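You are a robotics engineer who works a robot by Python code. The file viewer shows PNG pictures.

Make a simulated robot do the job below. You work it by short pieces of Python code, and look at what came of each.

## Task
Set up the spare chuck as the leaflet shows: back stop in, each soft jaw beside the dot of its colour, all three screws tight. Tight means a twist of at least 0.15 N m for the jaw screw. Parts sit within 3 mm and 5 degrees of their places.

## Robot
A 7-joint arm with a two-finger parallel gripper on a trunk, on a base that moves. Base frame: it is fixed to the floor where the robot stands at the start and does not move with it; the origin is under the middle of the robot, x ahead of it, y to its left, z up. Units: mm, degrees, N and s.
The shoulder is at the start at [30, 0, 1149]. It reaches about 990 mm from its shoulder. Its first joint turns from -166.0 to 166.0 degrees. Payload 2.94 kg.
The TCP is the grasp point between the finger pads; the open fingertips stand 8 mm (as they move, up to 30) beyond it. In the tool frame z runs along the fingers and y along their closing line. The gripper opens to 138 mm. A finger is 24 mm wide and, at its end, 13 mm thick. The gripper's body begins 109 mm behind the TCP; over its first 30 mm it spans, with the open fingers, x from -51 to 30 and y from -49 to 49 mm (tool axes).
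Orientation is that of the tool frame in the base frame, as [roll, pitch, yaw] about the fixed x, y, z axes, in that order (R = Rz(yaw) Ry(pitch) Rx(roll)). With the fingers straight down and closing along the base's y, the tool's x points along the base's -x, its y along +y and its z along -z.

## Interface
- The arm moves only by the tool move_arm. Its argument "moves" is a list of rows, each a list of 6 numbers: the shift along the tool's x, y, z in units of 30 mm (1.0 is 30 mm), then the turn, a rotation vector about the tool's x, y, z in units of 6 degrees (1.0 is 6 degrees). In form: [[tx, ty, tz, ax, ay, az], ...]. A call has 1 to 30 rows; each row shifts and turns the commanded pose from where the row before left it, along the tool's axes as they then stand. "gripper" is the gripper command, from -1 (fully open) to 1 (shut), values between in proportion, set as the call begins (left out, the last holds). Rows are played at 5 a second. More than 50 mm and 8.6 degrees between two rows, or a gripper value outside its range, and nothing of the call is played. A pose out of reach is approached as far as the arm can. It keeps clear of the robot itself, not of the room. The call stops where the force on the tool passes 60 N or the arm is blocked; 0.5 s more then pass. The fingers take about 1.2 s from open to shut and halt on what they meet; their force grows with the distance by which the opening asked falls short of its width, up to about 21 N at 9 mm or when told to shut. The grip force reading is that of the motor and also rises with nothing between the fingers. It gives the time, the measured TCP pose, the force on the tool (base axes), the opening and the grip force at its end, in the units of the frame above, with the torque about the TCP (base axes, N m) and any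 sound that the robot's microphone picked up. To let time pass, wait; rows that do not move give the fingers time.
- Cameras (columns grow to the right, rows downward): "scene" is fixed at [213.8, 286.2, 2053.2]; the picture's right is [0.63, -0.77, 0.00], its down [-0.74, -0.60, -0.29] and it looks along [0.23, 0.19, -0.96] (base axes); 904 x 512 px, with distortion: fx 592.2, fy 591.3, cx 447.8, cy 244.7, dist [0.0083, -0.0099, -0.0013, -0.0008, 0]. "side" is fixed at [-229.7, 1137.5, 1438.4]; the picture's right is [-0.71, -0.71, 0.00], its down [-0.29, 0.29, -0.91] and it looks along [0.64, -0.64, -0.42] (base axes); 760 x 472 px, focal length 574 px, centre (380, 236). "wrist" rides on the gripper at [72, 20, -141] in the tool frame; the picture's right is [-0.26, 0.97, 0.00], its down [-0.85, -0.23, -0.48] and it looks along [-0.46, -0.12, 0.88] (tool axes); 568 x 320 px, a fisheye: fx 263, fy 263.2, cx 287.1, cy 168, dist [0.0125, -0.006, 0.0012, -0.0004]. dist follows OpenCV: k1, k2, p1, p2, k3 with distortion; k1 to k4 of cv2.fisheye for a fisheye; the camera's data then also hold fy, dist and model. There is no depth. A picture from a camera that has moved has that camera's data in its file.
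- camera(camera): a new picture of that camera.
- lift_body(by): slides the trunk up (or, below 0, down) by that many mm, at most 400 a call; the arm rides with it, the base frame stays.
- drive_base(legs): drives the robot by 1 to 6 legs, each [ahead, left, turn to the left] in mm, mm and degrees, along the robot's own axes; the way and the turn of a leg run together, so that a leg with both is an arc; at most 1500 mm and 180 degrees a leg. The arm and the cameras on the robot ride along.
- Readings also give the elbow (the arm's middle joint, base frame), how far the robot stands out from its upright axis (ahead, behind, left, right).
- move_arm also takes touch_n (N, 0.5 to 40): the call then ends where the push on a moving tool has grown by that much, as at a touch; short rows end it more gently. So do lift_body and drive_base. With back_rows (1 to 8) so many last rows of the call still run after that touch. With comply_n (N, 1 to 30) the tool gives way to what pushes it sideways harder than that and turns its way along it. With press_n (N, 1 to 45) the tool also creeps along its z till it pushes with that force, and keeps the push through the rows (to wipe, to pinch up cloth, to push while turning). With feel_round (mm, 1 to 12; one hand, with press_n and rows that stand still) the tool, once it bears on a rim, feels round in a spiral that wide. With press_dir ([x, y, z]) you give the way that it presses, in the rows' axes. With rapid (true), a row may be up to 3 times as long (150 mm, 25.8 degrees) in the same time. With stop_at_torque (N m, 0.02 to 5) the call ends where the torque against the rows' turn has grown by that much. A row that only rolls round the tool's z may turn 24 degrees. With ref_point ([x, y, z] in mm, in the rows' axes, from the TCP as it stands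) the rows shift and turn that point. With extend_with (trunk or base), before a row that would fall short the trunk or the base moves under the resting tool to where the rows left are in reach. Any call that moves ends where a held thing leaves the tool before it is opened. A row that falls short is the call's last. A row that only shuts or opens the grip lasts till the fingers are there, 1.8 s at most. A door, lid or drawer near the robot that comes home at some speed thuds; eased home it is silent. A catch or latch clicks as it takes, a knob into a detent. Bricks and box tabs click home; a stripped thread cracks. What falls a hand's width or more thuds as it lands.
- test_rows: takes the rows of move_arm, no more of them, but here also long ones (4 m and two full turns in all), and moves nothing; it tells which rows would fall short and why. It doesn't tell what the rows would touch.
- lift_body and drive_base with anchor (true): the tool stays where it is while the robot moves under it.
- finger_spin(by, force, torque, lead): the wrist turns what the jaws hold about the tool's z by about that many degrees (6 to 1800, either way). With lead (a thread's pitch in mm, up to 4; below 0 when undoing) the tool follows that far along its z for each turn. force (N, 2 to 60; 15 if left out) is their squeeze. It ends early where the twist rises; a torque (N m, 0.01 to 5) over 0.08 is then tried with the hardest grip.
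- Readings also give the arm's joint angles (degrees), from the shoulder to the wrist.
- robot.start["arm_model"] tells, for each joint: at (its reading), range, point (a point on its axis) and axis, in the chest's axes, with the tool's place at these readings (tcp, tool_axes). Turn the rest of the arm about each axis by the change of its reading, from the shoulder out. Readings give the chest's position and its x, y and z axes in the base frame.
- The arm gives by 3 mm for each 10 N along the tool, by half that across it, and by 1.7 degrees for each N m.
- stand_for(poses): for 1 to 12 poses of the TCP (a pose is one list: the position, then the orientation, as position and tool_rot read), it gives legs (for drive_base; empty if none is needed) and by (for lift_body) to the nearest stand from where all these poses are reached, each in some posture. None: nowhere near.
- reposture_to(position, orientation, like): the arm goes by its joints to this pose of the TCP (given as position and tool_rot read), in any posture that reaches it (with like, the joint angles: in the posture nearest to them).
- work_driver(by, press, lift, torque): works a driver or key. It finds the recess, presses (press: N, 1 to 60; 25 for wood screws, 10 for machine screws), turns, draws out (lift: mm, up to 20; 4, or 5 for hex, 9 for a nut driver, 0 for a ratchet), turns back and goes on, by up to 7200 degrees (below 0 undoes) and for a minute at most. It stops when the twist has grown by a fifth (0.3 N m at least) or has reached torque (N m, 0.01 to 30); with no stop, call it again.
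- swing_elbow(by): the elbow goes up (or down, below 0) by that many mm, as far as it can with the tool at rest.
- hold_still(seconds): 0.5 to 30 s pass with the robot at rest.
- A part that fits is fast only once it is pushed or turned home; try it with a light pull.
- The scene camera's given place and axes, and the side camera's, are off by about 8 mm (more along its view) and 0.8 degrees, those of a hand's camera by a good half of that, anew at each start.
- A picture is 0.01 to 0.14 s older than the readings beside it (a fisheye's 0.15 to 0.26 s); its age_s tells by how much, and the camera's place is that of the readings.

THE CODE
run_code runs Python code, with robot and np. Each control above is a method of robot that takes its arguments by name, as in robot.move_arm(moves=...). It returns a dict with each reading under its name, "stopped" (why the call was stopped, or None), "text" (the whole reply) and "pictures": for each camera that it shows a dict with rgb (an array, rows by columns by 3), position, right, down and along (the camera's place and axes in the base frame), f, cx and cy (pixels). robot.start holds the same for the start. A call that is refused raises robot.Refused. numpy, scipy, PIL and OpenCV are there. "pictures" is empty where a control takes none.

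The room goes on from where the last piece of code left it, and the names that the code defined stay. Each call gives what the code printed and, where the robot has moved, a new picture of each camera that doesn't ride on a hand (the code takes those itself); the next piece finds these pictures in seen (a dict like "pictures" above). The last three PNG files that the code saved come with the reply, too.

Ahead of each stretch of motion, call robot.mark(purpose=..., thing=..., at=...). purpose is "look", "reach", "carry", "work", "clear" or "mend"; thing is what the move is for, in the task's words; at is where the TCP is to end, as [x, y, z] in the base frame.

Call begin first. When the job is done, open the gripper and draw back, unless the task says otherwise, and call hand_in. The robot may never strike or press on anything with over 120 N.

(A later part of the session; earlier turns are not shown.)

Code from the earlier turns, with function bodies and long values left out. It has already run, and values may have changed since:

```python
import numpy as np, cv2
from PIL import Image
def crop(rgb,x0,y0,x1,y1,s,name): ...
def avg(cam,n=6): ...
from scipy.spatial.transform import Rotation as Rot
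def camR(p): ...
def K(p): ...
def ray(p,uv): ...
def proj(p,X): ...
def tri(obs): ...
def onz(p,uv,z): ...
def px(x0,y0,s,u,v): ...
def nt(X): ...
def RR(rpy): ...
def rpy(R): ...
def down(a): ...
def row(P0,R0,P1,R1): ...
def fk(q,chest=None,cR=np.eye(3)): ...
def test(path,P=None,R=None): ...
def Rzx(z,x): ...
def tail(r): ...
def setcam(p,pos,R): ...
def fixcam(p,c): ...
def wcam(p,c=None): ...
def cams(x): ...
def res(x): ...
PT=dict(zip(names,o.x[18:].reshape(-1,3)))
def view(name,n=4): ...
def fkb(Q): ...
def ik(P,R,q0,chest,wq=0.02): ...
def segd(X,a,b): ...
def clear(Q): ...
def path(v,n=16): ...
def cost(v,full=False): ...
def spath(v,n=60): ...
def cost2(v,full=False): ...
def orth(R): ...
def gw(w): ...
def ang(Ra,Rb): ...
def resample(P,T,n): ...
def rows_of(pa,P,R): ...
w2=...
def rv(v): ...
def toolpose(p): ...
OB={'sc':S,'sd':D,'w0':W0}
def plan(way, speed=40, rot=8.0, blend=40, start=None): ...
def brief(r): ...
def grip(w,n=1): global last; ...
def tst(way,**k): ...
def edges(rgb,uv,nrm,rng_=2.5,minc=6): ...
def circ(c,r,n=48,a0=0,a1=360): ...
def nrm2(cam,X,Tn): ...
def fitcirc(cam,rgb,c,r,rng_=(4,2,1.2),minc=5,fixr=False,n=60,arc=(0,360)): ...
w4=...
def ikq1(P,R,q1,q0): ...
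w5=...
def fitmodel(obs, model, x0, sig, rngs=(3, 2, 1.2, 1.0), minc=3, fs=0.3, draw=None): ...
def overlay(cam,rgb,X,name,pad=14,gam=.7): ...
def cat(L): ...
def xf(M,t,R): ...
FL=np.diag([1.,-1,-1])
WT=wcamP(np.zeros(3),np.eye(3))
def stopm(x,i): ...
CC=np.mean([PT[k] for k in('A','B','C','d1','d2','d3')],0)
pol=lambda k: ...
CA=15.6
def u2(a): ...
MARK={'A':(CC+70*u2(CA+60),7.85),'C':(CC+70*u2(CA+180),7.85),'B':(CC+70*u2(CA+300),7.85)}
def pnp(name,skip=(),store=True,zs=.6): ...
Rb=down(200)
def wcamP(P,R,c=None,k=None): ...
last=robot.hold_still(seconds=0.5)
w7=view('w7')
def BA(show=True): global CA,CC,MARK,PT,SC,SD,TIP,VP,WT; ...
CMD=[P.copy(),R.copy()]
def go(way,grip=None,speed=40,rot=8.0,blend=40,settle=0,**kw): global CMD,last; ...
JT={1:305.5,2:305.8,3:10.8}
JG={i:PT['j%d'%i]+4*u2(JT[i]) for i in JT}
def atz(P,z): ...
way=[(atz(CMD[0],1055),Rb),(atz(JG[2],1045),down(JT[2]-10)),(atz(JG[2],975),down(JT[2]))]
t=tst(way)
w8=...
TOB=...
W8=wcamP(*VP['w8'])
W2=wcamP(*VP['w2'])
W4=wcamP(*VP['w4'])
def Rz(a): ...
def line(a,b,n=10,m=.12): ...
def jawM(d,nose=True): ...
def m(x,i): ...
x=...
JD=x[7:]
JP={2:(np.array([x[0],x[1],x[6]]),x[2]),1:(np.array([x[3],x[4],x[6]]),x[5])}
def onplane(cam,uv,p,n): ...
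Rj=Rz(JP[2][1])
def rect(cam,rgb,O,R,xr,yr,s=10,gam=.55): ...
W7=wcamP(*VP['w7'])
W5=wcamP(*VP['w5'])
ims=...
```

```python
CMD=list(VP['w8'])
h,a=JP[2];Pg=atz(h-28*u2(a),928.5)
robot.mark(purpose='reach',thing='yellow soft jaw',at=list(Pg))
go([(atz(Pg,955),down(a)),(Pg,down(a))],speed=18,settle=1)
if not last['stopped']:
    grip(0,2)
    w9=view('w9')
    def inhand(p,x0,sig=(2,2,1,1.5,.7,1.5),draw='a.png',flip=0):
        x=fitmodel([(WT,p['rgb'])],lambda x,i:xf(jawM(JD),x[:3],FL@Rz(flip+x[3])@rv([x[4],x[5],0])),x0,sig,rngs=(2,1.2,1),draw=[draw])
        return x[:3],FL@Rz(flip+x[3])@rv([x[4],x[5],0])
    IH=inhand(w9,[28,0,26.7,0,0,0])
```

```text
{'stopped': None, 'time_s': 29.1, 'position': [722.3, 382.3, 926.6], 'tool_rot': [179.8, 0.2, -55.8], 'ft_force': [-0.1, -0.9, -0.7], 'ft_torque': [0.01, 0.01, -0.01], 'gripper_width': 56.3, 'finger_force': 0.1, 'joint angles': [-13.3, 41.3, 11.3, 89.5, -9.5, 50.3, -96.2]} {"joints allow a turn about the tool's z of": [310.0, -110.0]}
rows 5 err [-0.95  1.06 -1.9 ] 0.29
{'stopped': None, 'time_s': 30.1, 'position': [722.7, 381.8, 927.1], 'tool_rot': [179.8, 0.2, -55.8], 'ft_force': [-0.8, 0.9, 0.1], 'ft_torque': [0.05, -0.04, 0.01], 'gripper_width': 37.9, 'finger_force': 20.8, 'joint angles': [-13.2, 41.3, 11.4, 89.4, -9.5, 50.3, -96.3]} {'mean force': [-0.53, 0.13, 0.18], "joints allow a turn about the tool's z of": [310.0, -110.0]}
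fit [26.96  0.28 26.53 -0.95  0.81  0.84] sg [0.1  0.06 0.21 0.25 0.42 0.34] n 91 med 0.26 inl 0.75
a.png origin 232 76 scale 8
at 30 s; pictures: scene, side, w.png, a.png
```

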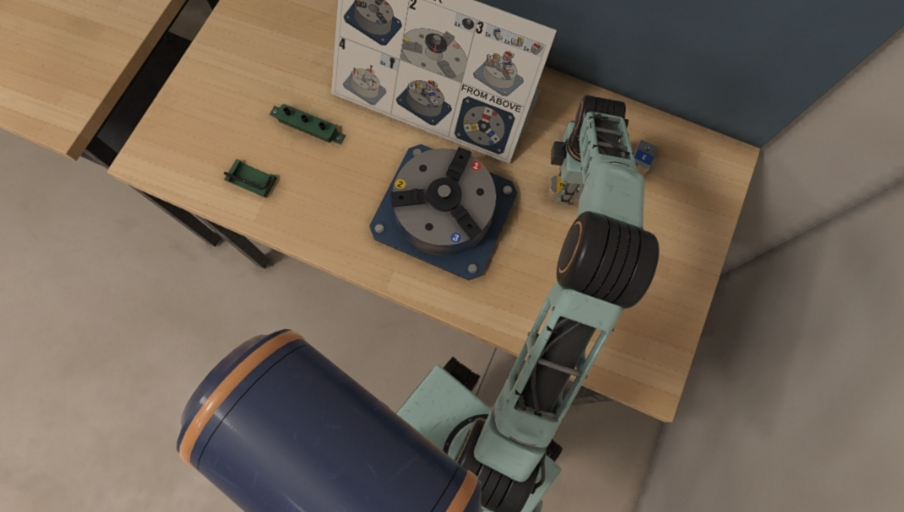

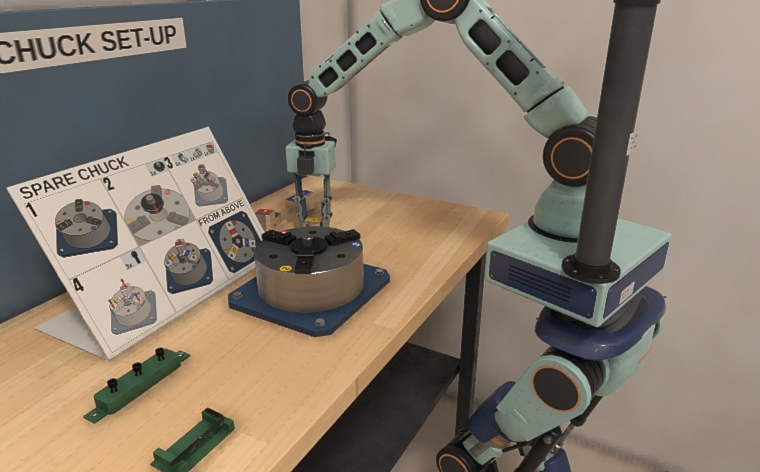

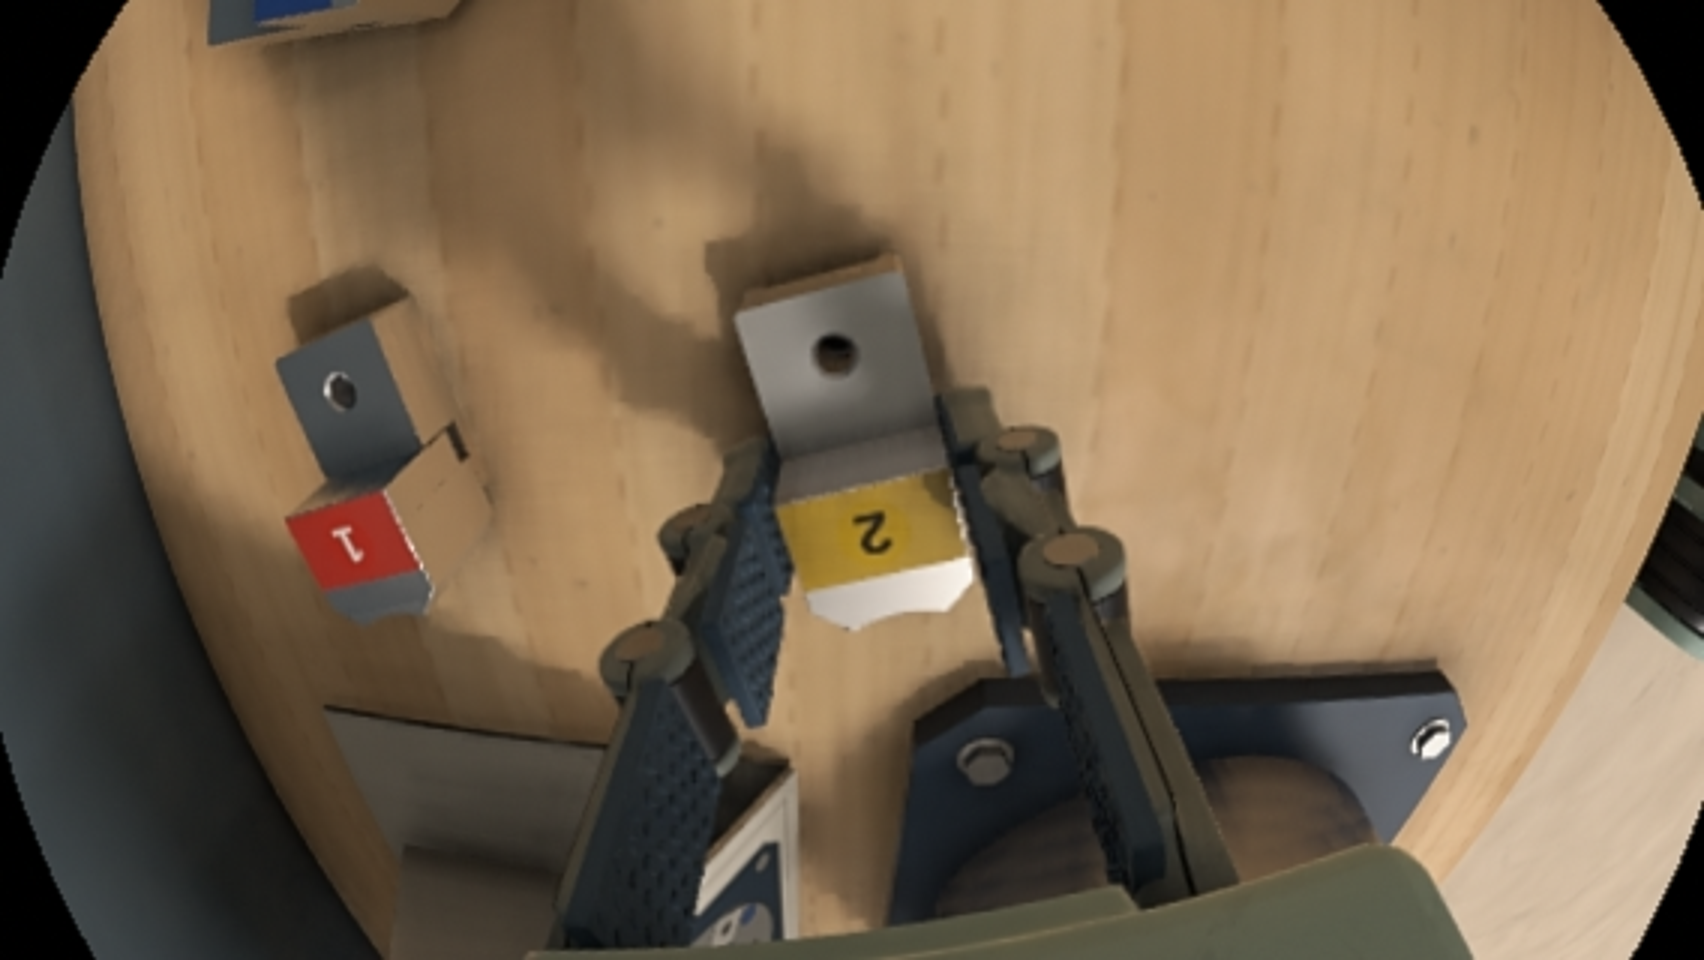

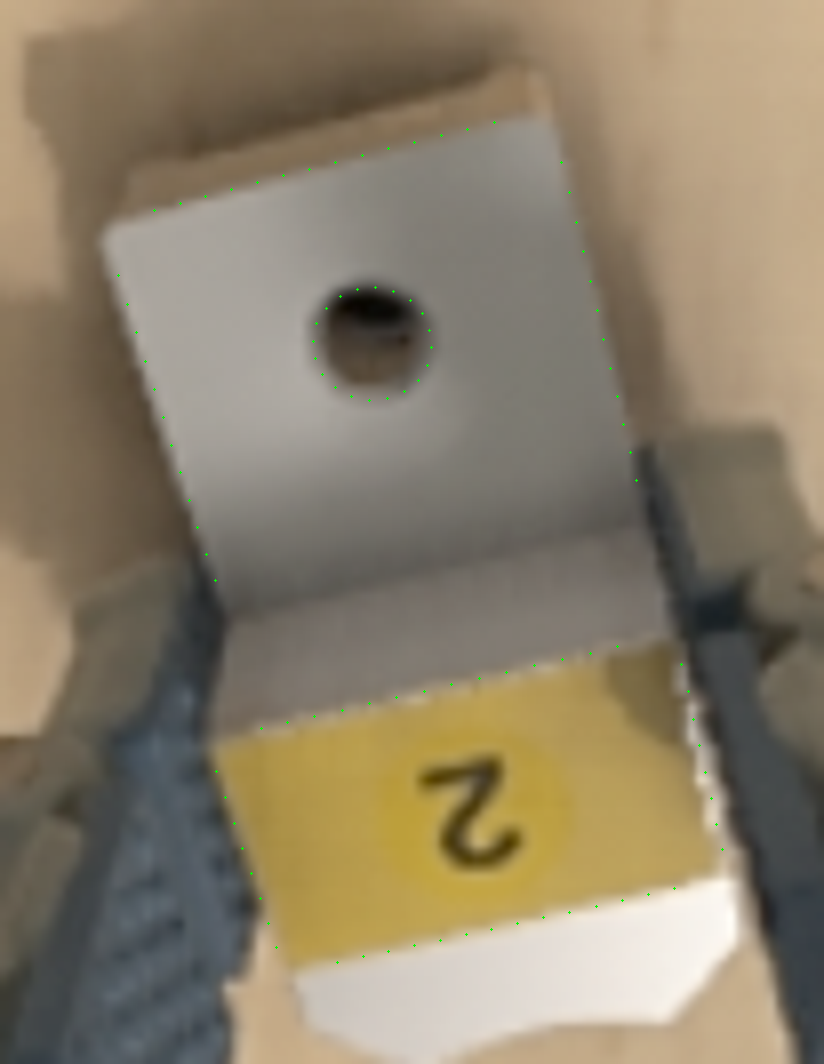

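```python
def holeinhand(p,z,x0):
    c,r,n,e=fitcirc(WT,p['rgb'],[x0[0],x0[1],z],5,rng_=(2.5,1.5,1),minc=2);print('hole',c,r,n,e);return c
hz=last['position'][2]-JP[2][0][2];ih=holeinhand(w9,hz,[27.3,.3])
inhand(w9,[ih[0],0,hz,0,0,0],sig=(2,2,.05,1.5,.05,.05),draw=None)
MA={1:CA,2:CA+120,3:CA+240}
def seat(i): return CC+82.0*u2(CA+120*(i-1))+[0,0,28]
Rp=down(MA[2]);Pp=seat(2)-Rp@ih;print(Pp)
way=[(atz(CMD[0],1000),CMD[1]),(np.array([670,425,1066]),down(265)),(atz(Pp,1066),down(MA[2]+3)),(Pp+[0,0,14],Rp)]
t=tst(way);print(t)
if 'every' in t:
    robot.mark(purpose='carry',thing='yellow soft jaw',at=list(Pp))
    CMD=[toolpose(w9)[0],toolpose(w9)[1]]
    go(way,settle=2,blend=30)
    w10=view('w10');P,R=pnp('w10');ih2=holeinhand(w10,hz,ih)
    inhand(w10,[ih[0],0,hz,0,0,0],sig=(2,2,.05,1.5,.05,.05),draw=None)
    print('err (radial, lateral, z)',Rz(MA[2]).T@(P+R@ih2-seat(2)),'rot',np.degrees(Rot.from_matrix(Rp.T@R).as_rotvec()))
```

```text
hole [27.88  0.57 25.31] 4.68 51 0.24
fit [27.61  0.41 25.32 -0.4   0.01  0.  ] sg [0.05 0.05 0.05 0.16 0.05 0.05] n 92 med 0.33 inl 0.65
[ 496.92  581.36 1024.72]
every row is in reach
{'stopped': None, 'time_s': 35.5, 'position': [499.3, 582.1, 1037.0], 'tool_rot': [-179.8, 0.2, 135.7], 'ft_force': [0.5, 0.1, -1.2], 'ft_torque': [0.01, -0.01, -0.02], 'gripper_width': 37.9, 'finger_force': 21.1, 'joint angles': [-63.5, 24.4, -11.7, 97.6, 5.4, 58.8, 94.3]} {'mean force': [-0.07, 0.32, -2.75], "joints allow a turn about the tool's z of": [120.0, -320.0]}
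rows 26 err [ 2.38  0.74 -1.72] 0.29
pnp ['A', 'B', 'd2'] corr [-0.41  1.13  0.03  0.    0.02  0.04] res px 0.09720000000000001 TCP [ 498.38  583.6  1037.25]
hole [27.94  0.07 25.31] 4.43 54 0.12
fit [27.27  0.32 25.32 -0.58  0.   -0.01] sg [0.05 0.05 0.05 0.13 0.05 0.05] n 93 med 0.29 inl 0.77
err (radial, lateral, z) [ 0.48 -2.02 12.42] rot [ 0.18 -0.23 -0.07]
at 35 s; pictures: scene, side, w.png
```

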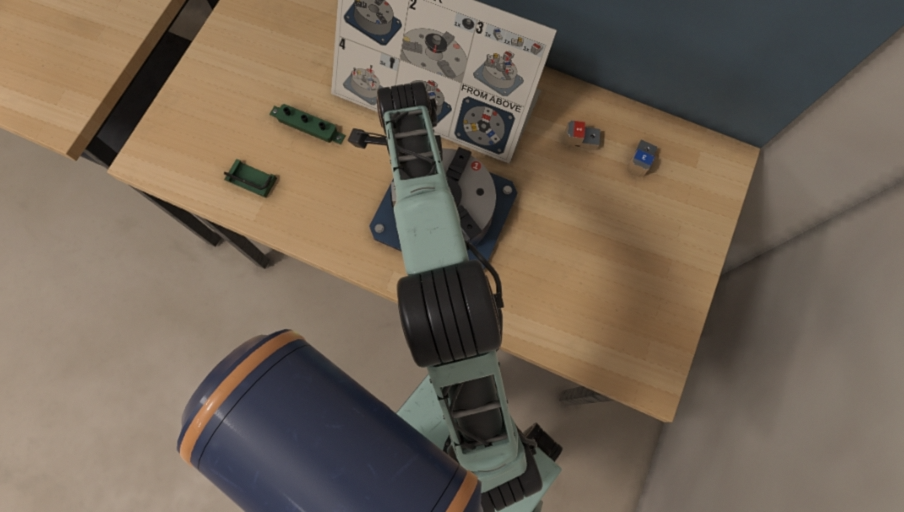

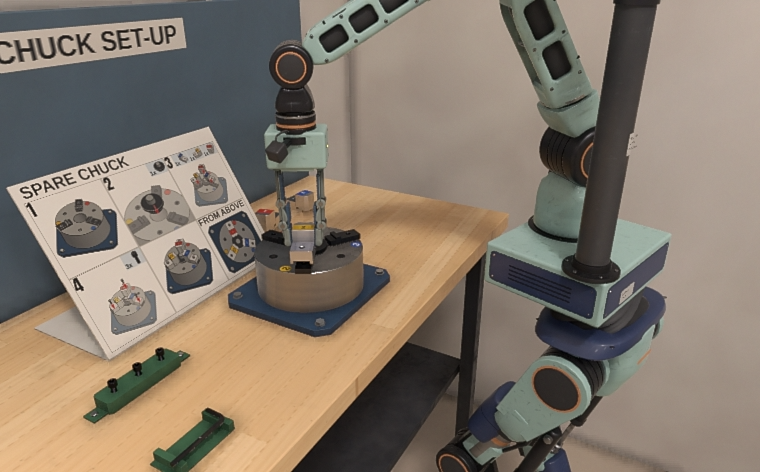

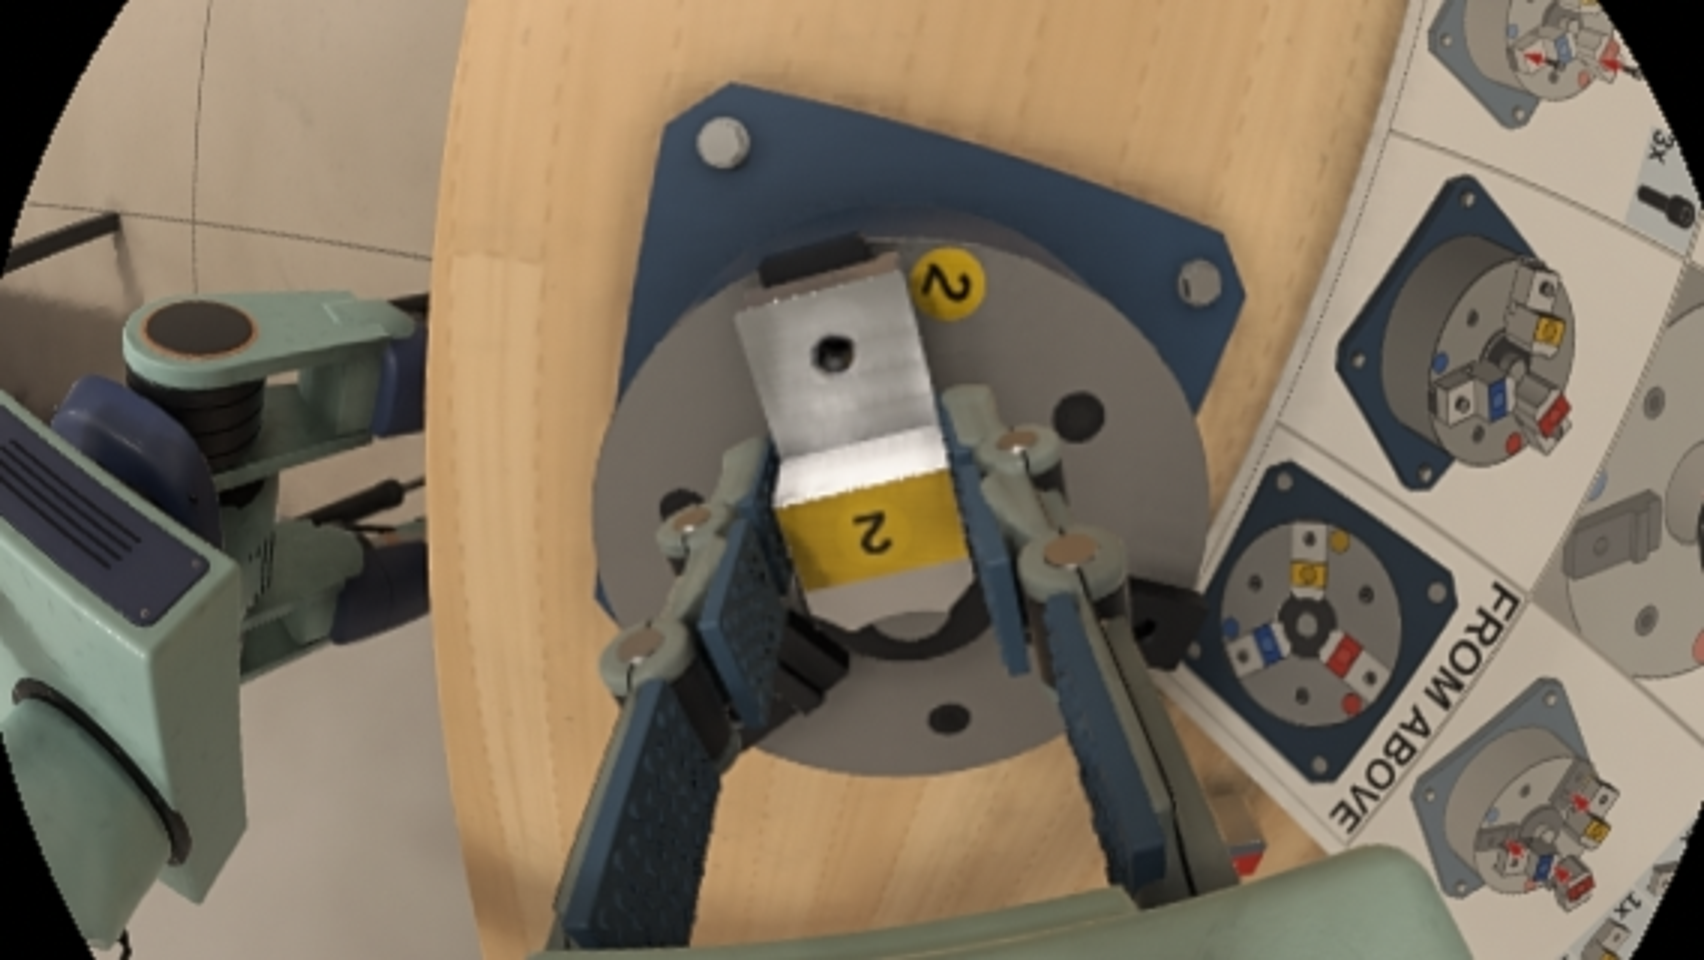

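```python
OB['w10'].update({k:px(0,0,3,*v) for k,v in {'bnl':(721,143),'bfl':(1203,284)}.items()})
BA(['j1','j3','j1h','j3h'])
P,R=pnp('w10');W10=wcamP(P,R)
ih2=holeinhand(w10,hz,ih);ih3=inhand(w10,[ih[0],0,hz,0,0,0],sig=(2,2,.05,1.5,.05,.05),draw=None)[0];ihm=(ih2+ih3)/2
print('err',Rz(MA[2]).T@(P+R@ihm-seat(2)))
def masterM(i):
    return xf(cat([line([101,-13.5,10],[101,13.5,10],12,0),line([101,-13.5,10],[85,-13.5,10],8,0),line([101,13.5,10],[85,13.5,10],8,0),line([101,-13.5,0],[101,13.5,0],12,0)]),CC,Rz(CA+120*(i-1)))
overlay(W10,w10['rgb'],np.vstack([masterM(2)[0],circ(*MARK['d2'],30)[0],xf(jawM(JD),P+R@ihm,R@FL)[0]]),'a.png',gam=.55)
print(fitcirc(W10,w10['rgb'],CC,100,rng_=(1.5,1),n=200),CC)
```

```text
w [ 4.54  0.75 -0.39  0.11 -0.11 -0.17] sig [0.39 0.39 1.15 0.08 0.08 0.1 ] rms 0.7405007833484838 {50: np.float64(28.762259805583867), 56: np.float64(27.58853459146659), 138: np.float64(7.788340224683445)}
sc  0.33 []
sd  0.32 []
w0 [ 0.2   0.18  0.14  0.06 -0.06 -0.01] 0.5 [('cR', 1.2), ('knob', 1.4), ('r1', 0.8)]
w1 [-0.87 -1.29  0.42 -0.04  0.01  0.11] 0.38 [('h2', 1.0), ('r1', 1.0)]
w2 [-0.09  0.1  -0.59 -0.02  0.42  0.06] 0.25 []
w5 [ 0.2  -0.29 -0.2   0.09  0.12 -0.05] 0.2 []
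w3 [-2.37  0.44  0.19  0.03  0.07  0.01] 0.15 []
w4 [-0.02 -0.2  -1.31 -0.04 -0.07  0.15] 0.31 []
w6 [ 0.02 -0.35  3.05  0.13  0.05 -0.18] 0.22 []
w7 [ 0.34 -0.29  0.05 -0.07  0.   -0.06] 0.22 []
w8 [ 0.01  0.05 -0.03 -0.02 -0.01  0.05] 0.2 []
w10 [-0.28  0.72 -0.03  0.03  0.01  0.03] 0.13 []
j1 [842.84 432.45 924.64] [0.7  0.67 1.31]
j1h [860.88 404.7  902.21] [0.83 0.76 1.41]
j3 [876.18 291.51 924.7 ] [0.97 0.77 1.31]
j3h [911.48 298.94 902.19] [1.27 1.05 1.41]
chuck [536.01 543.63 971.71] 15.675223551019082 69.91622132643722 87.85699012442244 -21.339380275113445
pnp ['A', 'B', 'd2'] corr [-0.24  0.64 -0.04  0.01  0.02  0.02] res px 0.08399999999999999 TCP [ 498.54  583.11 1037.17]
hole [28.03  0.09 25.31] 4.43 54 0.12
fit [27.36  0.33 25.32 -0.57  0.   -0.02] sg [0.05 0.05 0.05 0.13 0.05 0.05] n 93 med 0.29 inl 0.78
err [-0.01 -2.17 12.04]
a.png origin 231 63 scale 7
(array([535.72, 544.08, 971.71]), np.float64(99.4), 127, 0.15) [536.01 543.63 971.71]
at 35 s; pictures: a.png
```

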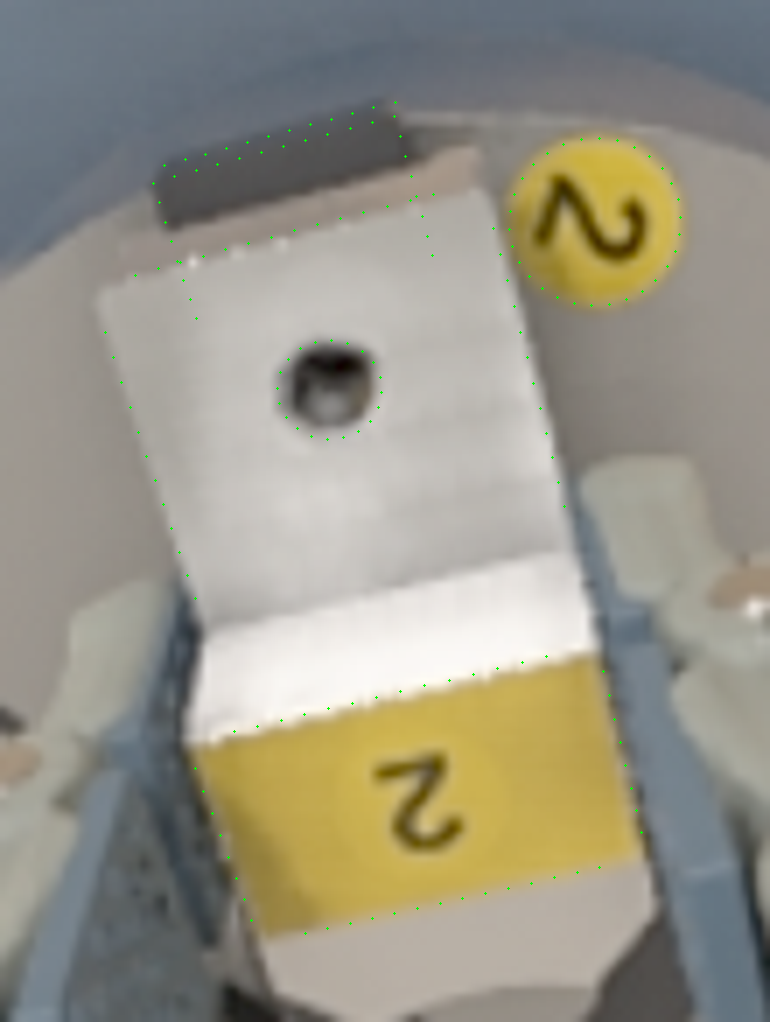

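```python
CMD=[P,R];Rp=down(CA+120+.2);Pp=seat(2)-Rp@ihm;print(Pp)
go([(Pp+[0,0,10],Rp),(Pp+[0,0,-4],Rp)],speed=2.5,blend=.5,touch_n=8)
w11=view('w11');P,R=pnp('w11',store=False);print('err',Rz(MA[2]).T@(P+R@ihm-seat(2)));holeinhand(w11,hz,ih)
```

```text
[ 497.08  581.49 1025.02]
{'stopped': "stopped in row 8: the force on the tool changed by as much as was asked; the commanded pose now lies on the row's line, as far along as the tool got", 'time_s': 37.9, 'position': [497.2, 581.3, 1025.3], 'tool_rot': [179.5, 0.0, 135.8], 'ft_force': [0.7, 0.1, -1.4], 'ft_torque': [0.02, -0.01, 0.0], 'gripper_width': 37.9, 'finger_force': 20.6, 'joint angles': [-63.4, 24.5, -11.4, 99.7, 5.6, 55.8, 94.0]} {"joints allow a turn about the tool's z of": [120.0, -320.0], 'stopped in row 8': "the force on the tool changed by as much as was asked; the commanded pose now lies on the row's line, as far along as the tool got"}
rows 8 err [ 0.12 -0.19  4.28] 0.51
pnp ['A', 'B', 'd2'] corr [ 0.1  -0.01 -0.1  -0.01  0.03 -0.08] res px 0.07079999999999999 TCP [ 496.57  581.07 1025.15]
err [0.1  0.45 0.16]
hole [28.24  0.09 25.31] 4.5 54 0.13
at 38 s; pictures: scene, side, w.png
```

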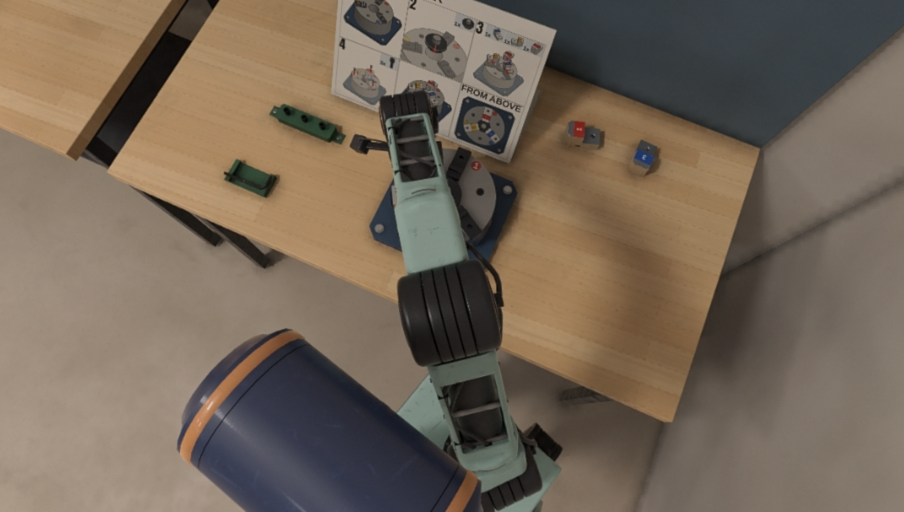

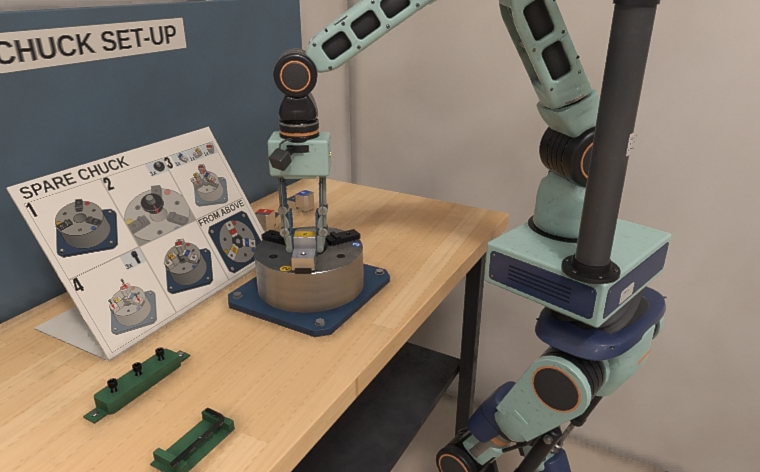

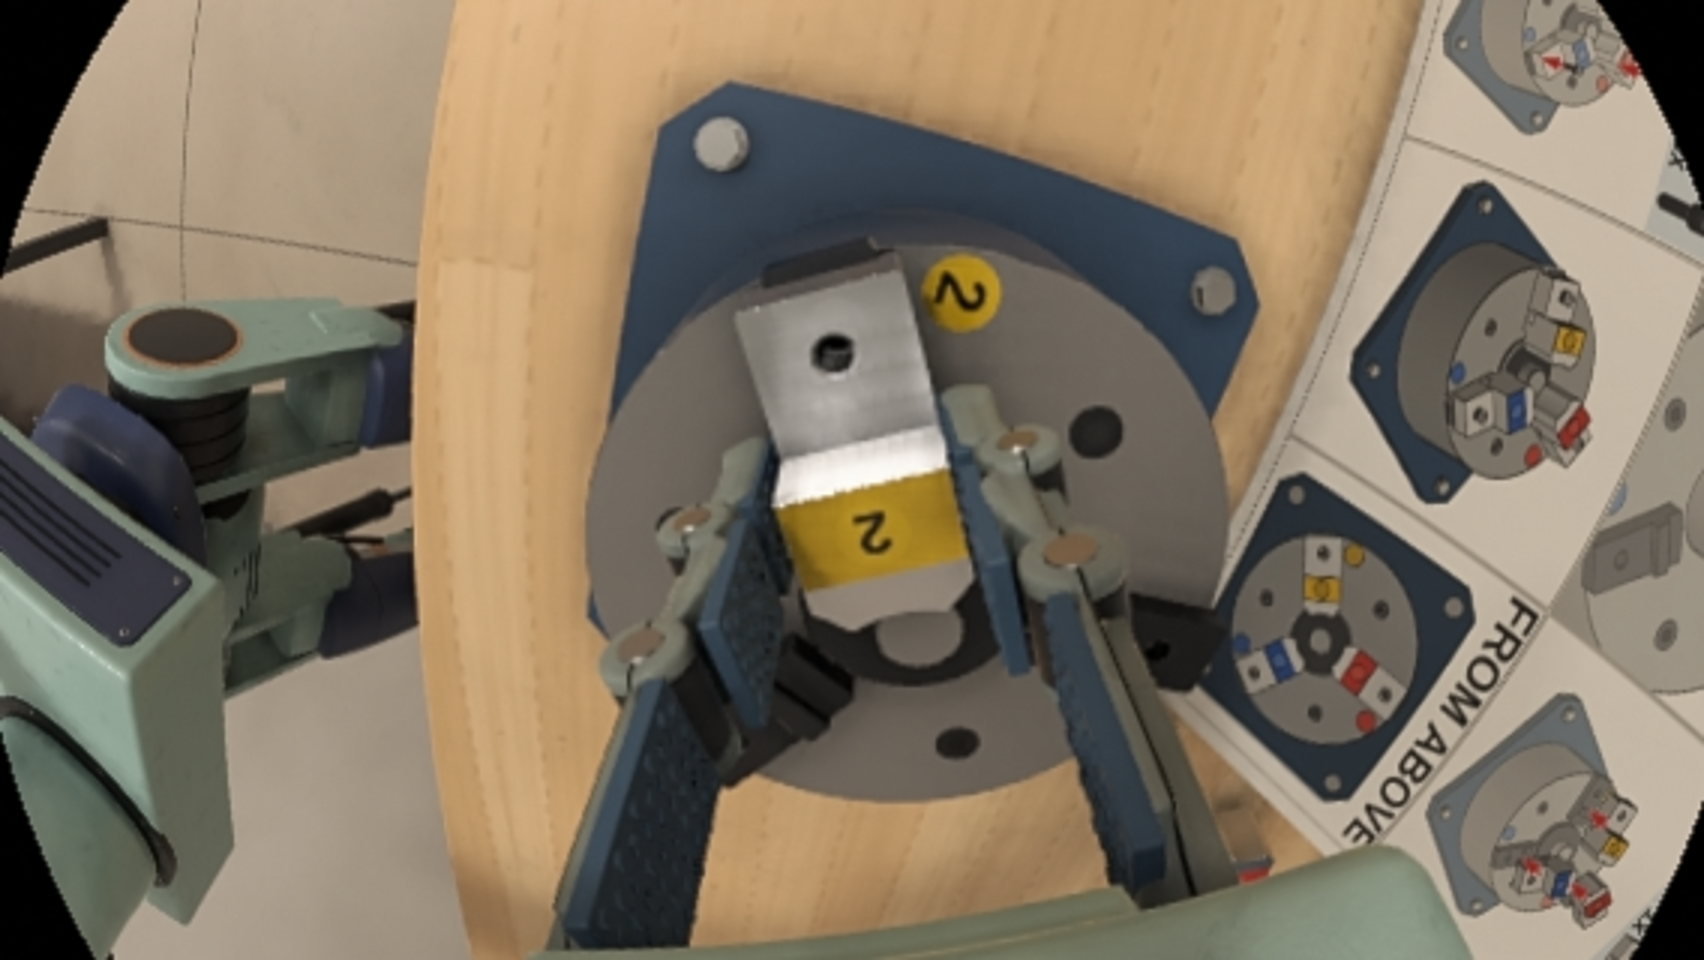

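```python
CMD=[P,R]
d=PT['j3h']-PT['j3'];JP[3]=(PT['j3h'].copy(),np.degrees(np.arctan2(d[1],d[0])));print(JP[3])
h,a=JP[3];Pg=atz(h-28*u2(a),928)
way=[(atz(CMD[0],1085),Rp),(np.array([800,335,1045]),down(a+170)),(atz(Pg,975),down(a+180))]
t=tst(way);print(t)
if 'every' in t:
    robot.mark(purpose='clear',thing='yellow soft jaw',at=list(way[0][0]))
    grip(56)
    robot.mark(purpose='reach',thing='blue soft jaw',at=list(Pg))
    go(way,settle=2,blend=28)
    w12=view('w12');P,R=toolpose(w12);W12=wcamP(P,R)
    x=fitmodel([(W12,w12['rgb'])],lambda x,i:xf(jawM(JD),x[:3],Rz(x[3])),[*h,a],[3,3,.2,4],rngs=(3,2,1.2,1),draw=['a.png'])
    s_=avg('side',3);crop(s_['rgb'],250,210,370,290,9,'b.png')
```

```text
(array([911.48, 298.94, 902.19]), np.float64(11.891016054946522))
every row is in reach
{'stopped': None, 'time_s': 38.5, 'position': [497.2, 579.9, 1024.8], 'tool_rot': [-180.0, -0.1, 135.8], 'ft_force': [0.3, -0.4, -0.5], 'ft_torque': [-0.01, 0.01, 0.01], 'gripper_width': 55.7, 'finger_force': 0.1, 'joint angles': [-63.2, 24.7, -11.4, 99.4, 5.8, 56.5, 93.9]} {'mean force': [-0.13, 0.08, -0.7], "joints allow a turn about the tool's z of": [120.0, -320.0]}
{'stopped': None, 'time_s': 41.9, 'position': [881.3, 291.9, 974.7], 'tool_rot': [179.8, -0.4, -168.3], 'ft_force': [0.4, 0.3, -0.3], 'ft_torque': [-0.02, -0.01, 0.01], 'gripper_width': 55.7, 'finger_force': 0.1, 'joint angles': [-11.0, 61.8, -5.3, 40.9, 4.9, 77.9, -4.3]} {'mean force': [0.28, 0.1, -0.12], "joints allow a turn about the tool's z of": [190.0, -180.0]}
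rows 17 err [-2.78 -1.27 -0.3 ] 0.49
fit [909.65 299.76 902.09  12.43] sg [0.09 0.07 0.18 0.16] n 92 med 0.2 inl 0.89
a.png origin 249 104 scale 12
at 42 s; pictures: scene, side, w.png, a.png, b.png
```

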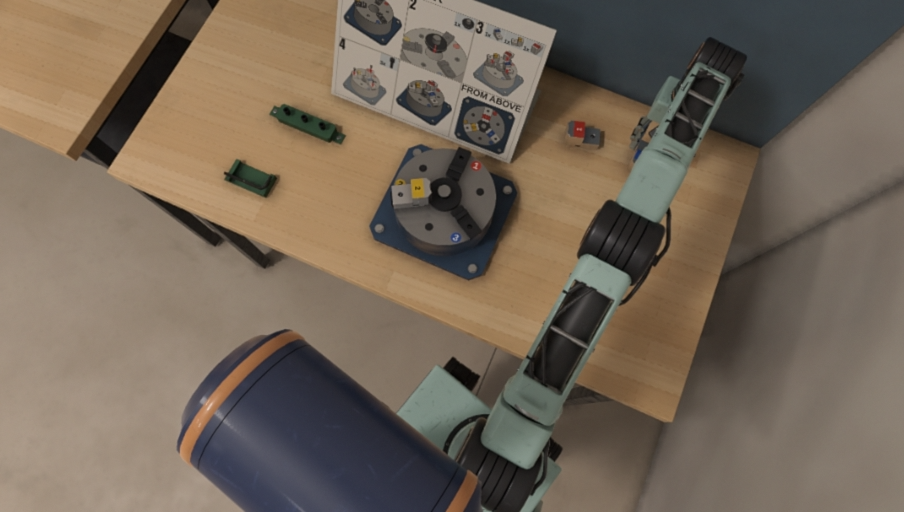

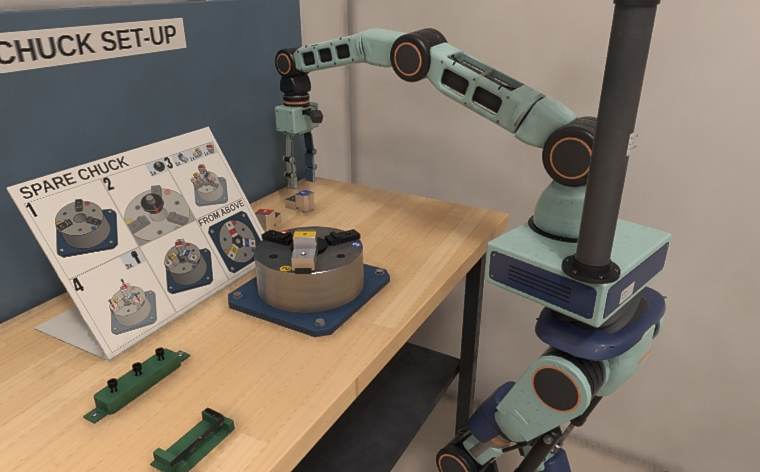

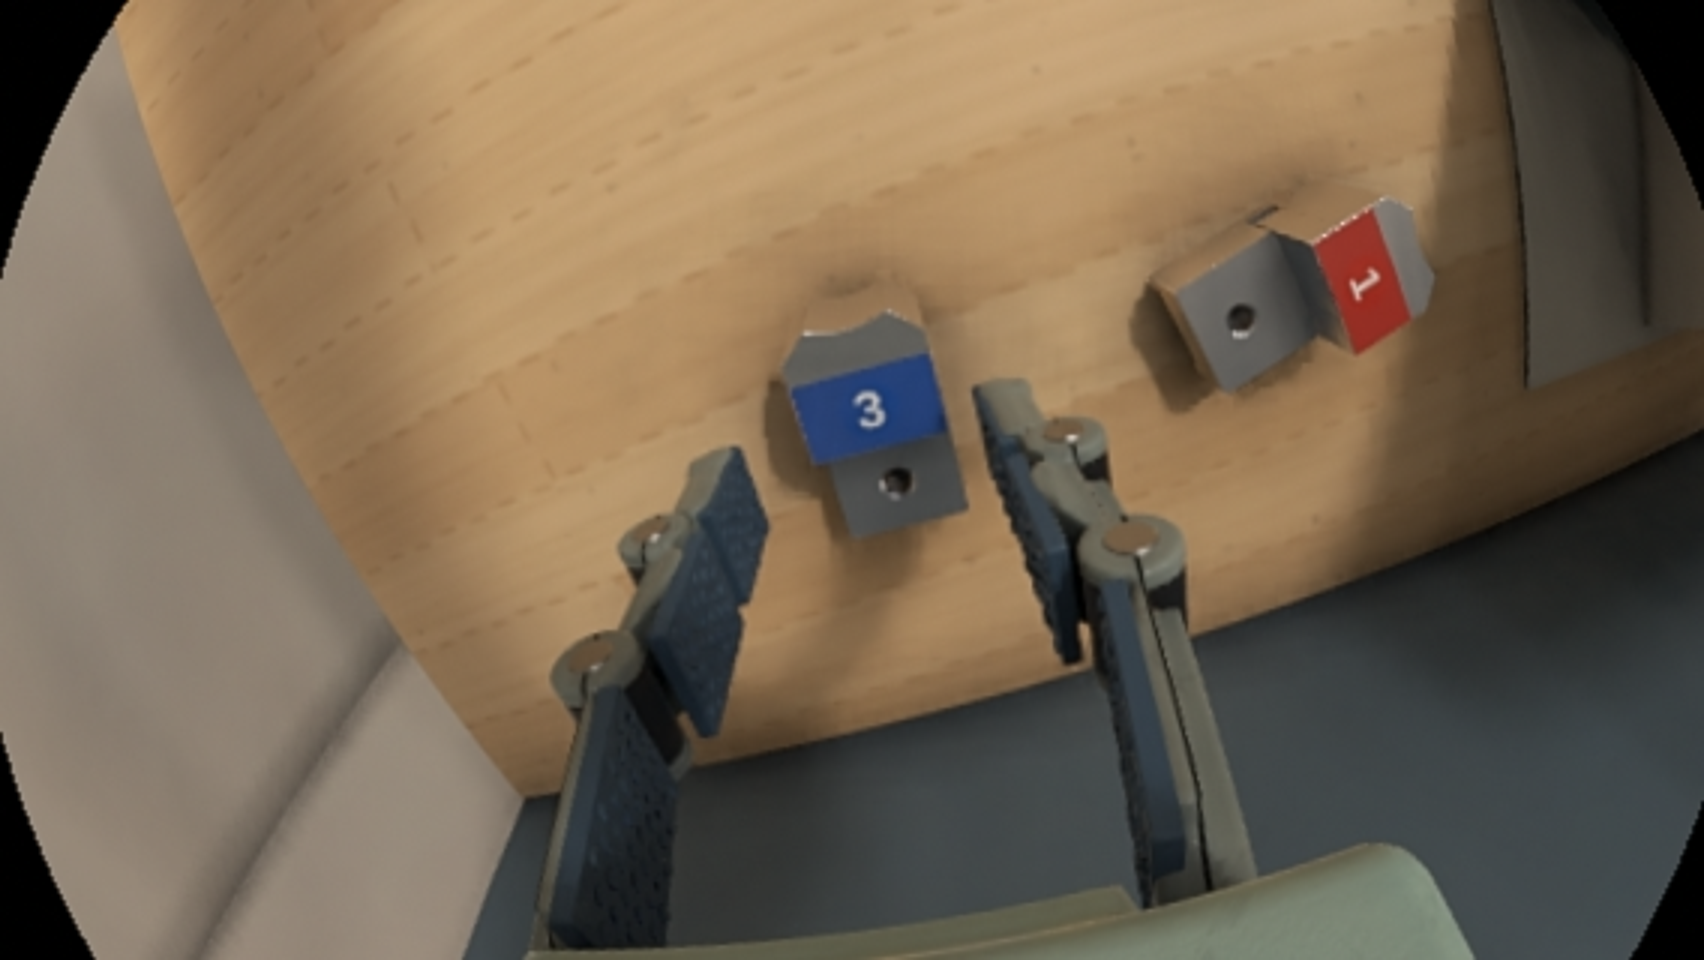

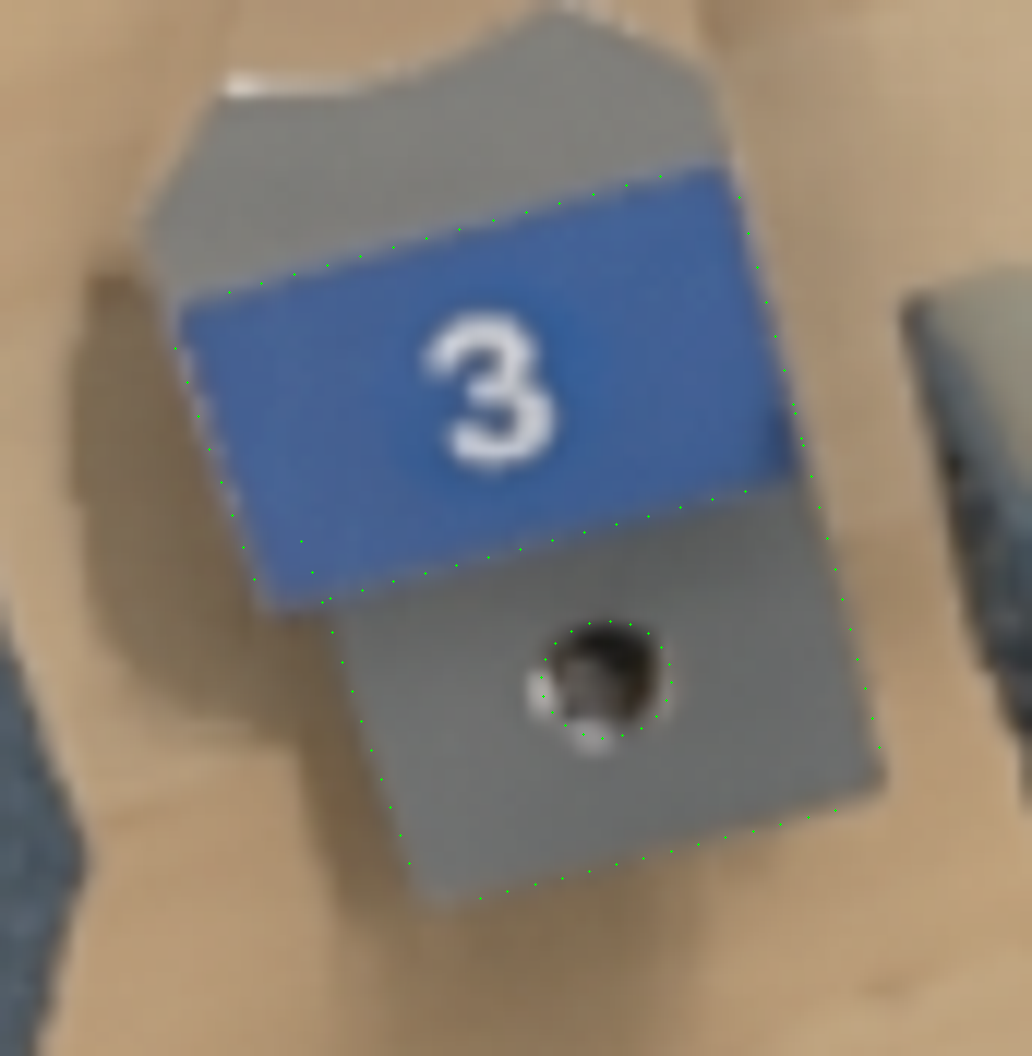

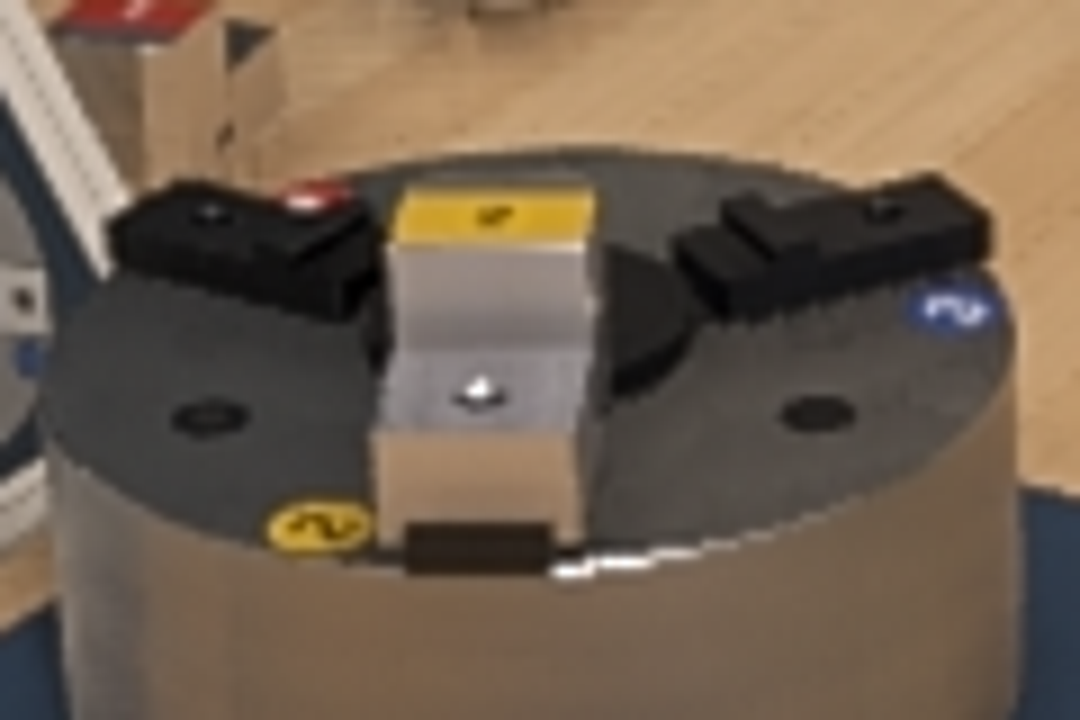

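```python
OB['w12']={k:px(0,0,3,*v) for k,v in {'j3':(869,409),'j3h':(897,482),'j1':(1364,283),'j1h':(1241,320),'cB':(525,798)}.items()}
CMD=[P,R];h=np.array([x[0],x[1],902.1]);a=x[3];Pg=atz(h-28*u2(a),928)
go([(atz(Pg,955),down(a+180)),(Pg,down(a+180))],speed=18)
assert not last['stopped']
grip(0,2);assert 35<last['gripper_width']<40
w13=view('w13');P,R=toolpose(w13);hz=P[2]-902.1
ih,Rih=inhand(w13,[-28,0,hz,0,0,0],sig=(2,2,.3,1.5,.3,.3),draw=None,flip=180)
MA={1:CA,2:CA+120,3:CA+240}
Rp=down(MA[3]-180);Pp=seat(3)-Rp@ih;print(Pp)
CMD=[P,R]
way=[(atz(P,985)-[8,0,0],down(a+180)),(np.array([640,400,1075]),down(115)),(atz(Pp,1075),down(MA[3]-178)),(Pp+[0,0,14],Rp)]
t=tst(way);print(t)
if 'every' in t:
    robot.mark(purpose='carry',thing='blue soft jaw',at=list(Pp))
    go(way,settle=2,blend=30)
    w14=view('w14');P,R=pnp('w14')
    ihm,Rih=inhand(w14,[ih[0],0,ih[2],0,0,0],sig=(2,2,.1,1.5,.2,.2),draw='a.png',flip=180)
    print('err (radial, lateral, z)',Rz(MA[3]).T@(P+R@ihm-seat(3)),'rot',np.degrees(Rot.from_matrix(Rp.T@R).as_rotvec()))
```

```text
{'stopped': None, 'time_s': 43.2, 'position': [883.3, 293.0, 927.2], 'tool_rot': [-179.7, -0.1, -167.8], 'ft_force': [-0.4, 0.2, 0.8], 'ft_torque': [0.02, 0.0, 0.02], 'gripper_width': 55.7, 'finger_force': 0.1, 'joint angles': [-11.5, 63.8, -5.3, 44.5, 4.6, 71.8, -4.4]} {"joints allow a turn about the tool's z of": [190.0, -180.0]}
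rows 4 err [ 0.99 -0.74 -0.8 ] 0.39
{'stopped': None, 'time_s': 44.1, 'position': [883.3, 293.0, 927.3], 'tool_rot': [-179.6, 0.0, -167.4], 'ft_force': [0.3, -0.4, 0.5], 'ft_torque': [0.02, 0.0, 0.01], 'gripper_width': 37.7, 'finger_force': 20.8, 'joint angles': [-11.5, 63.8, -5.2, 44.6, 4.5, 71.8, -4.8]} {'mean force': [0.24, 0.11, -0.29], "joints allow a turn about the tool's z of": [190.0, -180.0]}
fit [-28.03  -0.27  26.    -0.67  -0.29   0.18] sg [0.15 0.06 0.22 0.14 0.2  0.12] n 91 med 0.18 inl 0.89
[ 522.91  491.26 1025.7 ]
every row is in reach
{'stopped': None, 'time_s': 48.3, 'position': [522.5, 493.2, 1040.2], 'tool_rot': [179.9, -0.3, 75.7], 'ft_force': [0.0, 0.7, -2.3], 'ft_torque': [0.02, -0.01, 0.02], 'gripper_width': 37.7, 'finger_force': 20.5, 'joint angles': [-64.7, 17.1, -23.4, 109.0, 8.2, 55.1, 141.9]} {'mean force': [-0.09, -0.18, -2.1], "joints allow a turn about the tool's z of": [80.0, -330.0]}
rows 20 err [-0.41  1.94  0.5 ] 0.32
pnp ['C', 'B', 'd1', 'd2'] corr [1.62 0.85 0.09 0.01 0.01 0.09] res px 0.0852 TCP [ 523.17  492.86 1040.78]
fit [-27.95  -0.37  26.04  -0.26   0.03   0.22] sg [0.08 0.07 0.1  0.15 0.16 0.1 ] n 85 med 0.21 inl 0.79
a.png origin 238 127 scale 11
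err (radial, lateral, z) [-1.84 -0.23 14.87] rot [-0.06  0.32  0.04]
at 48 s; pictures: scene, side, w.png, a.png
```

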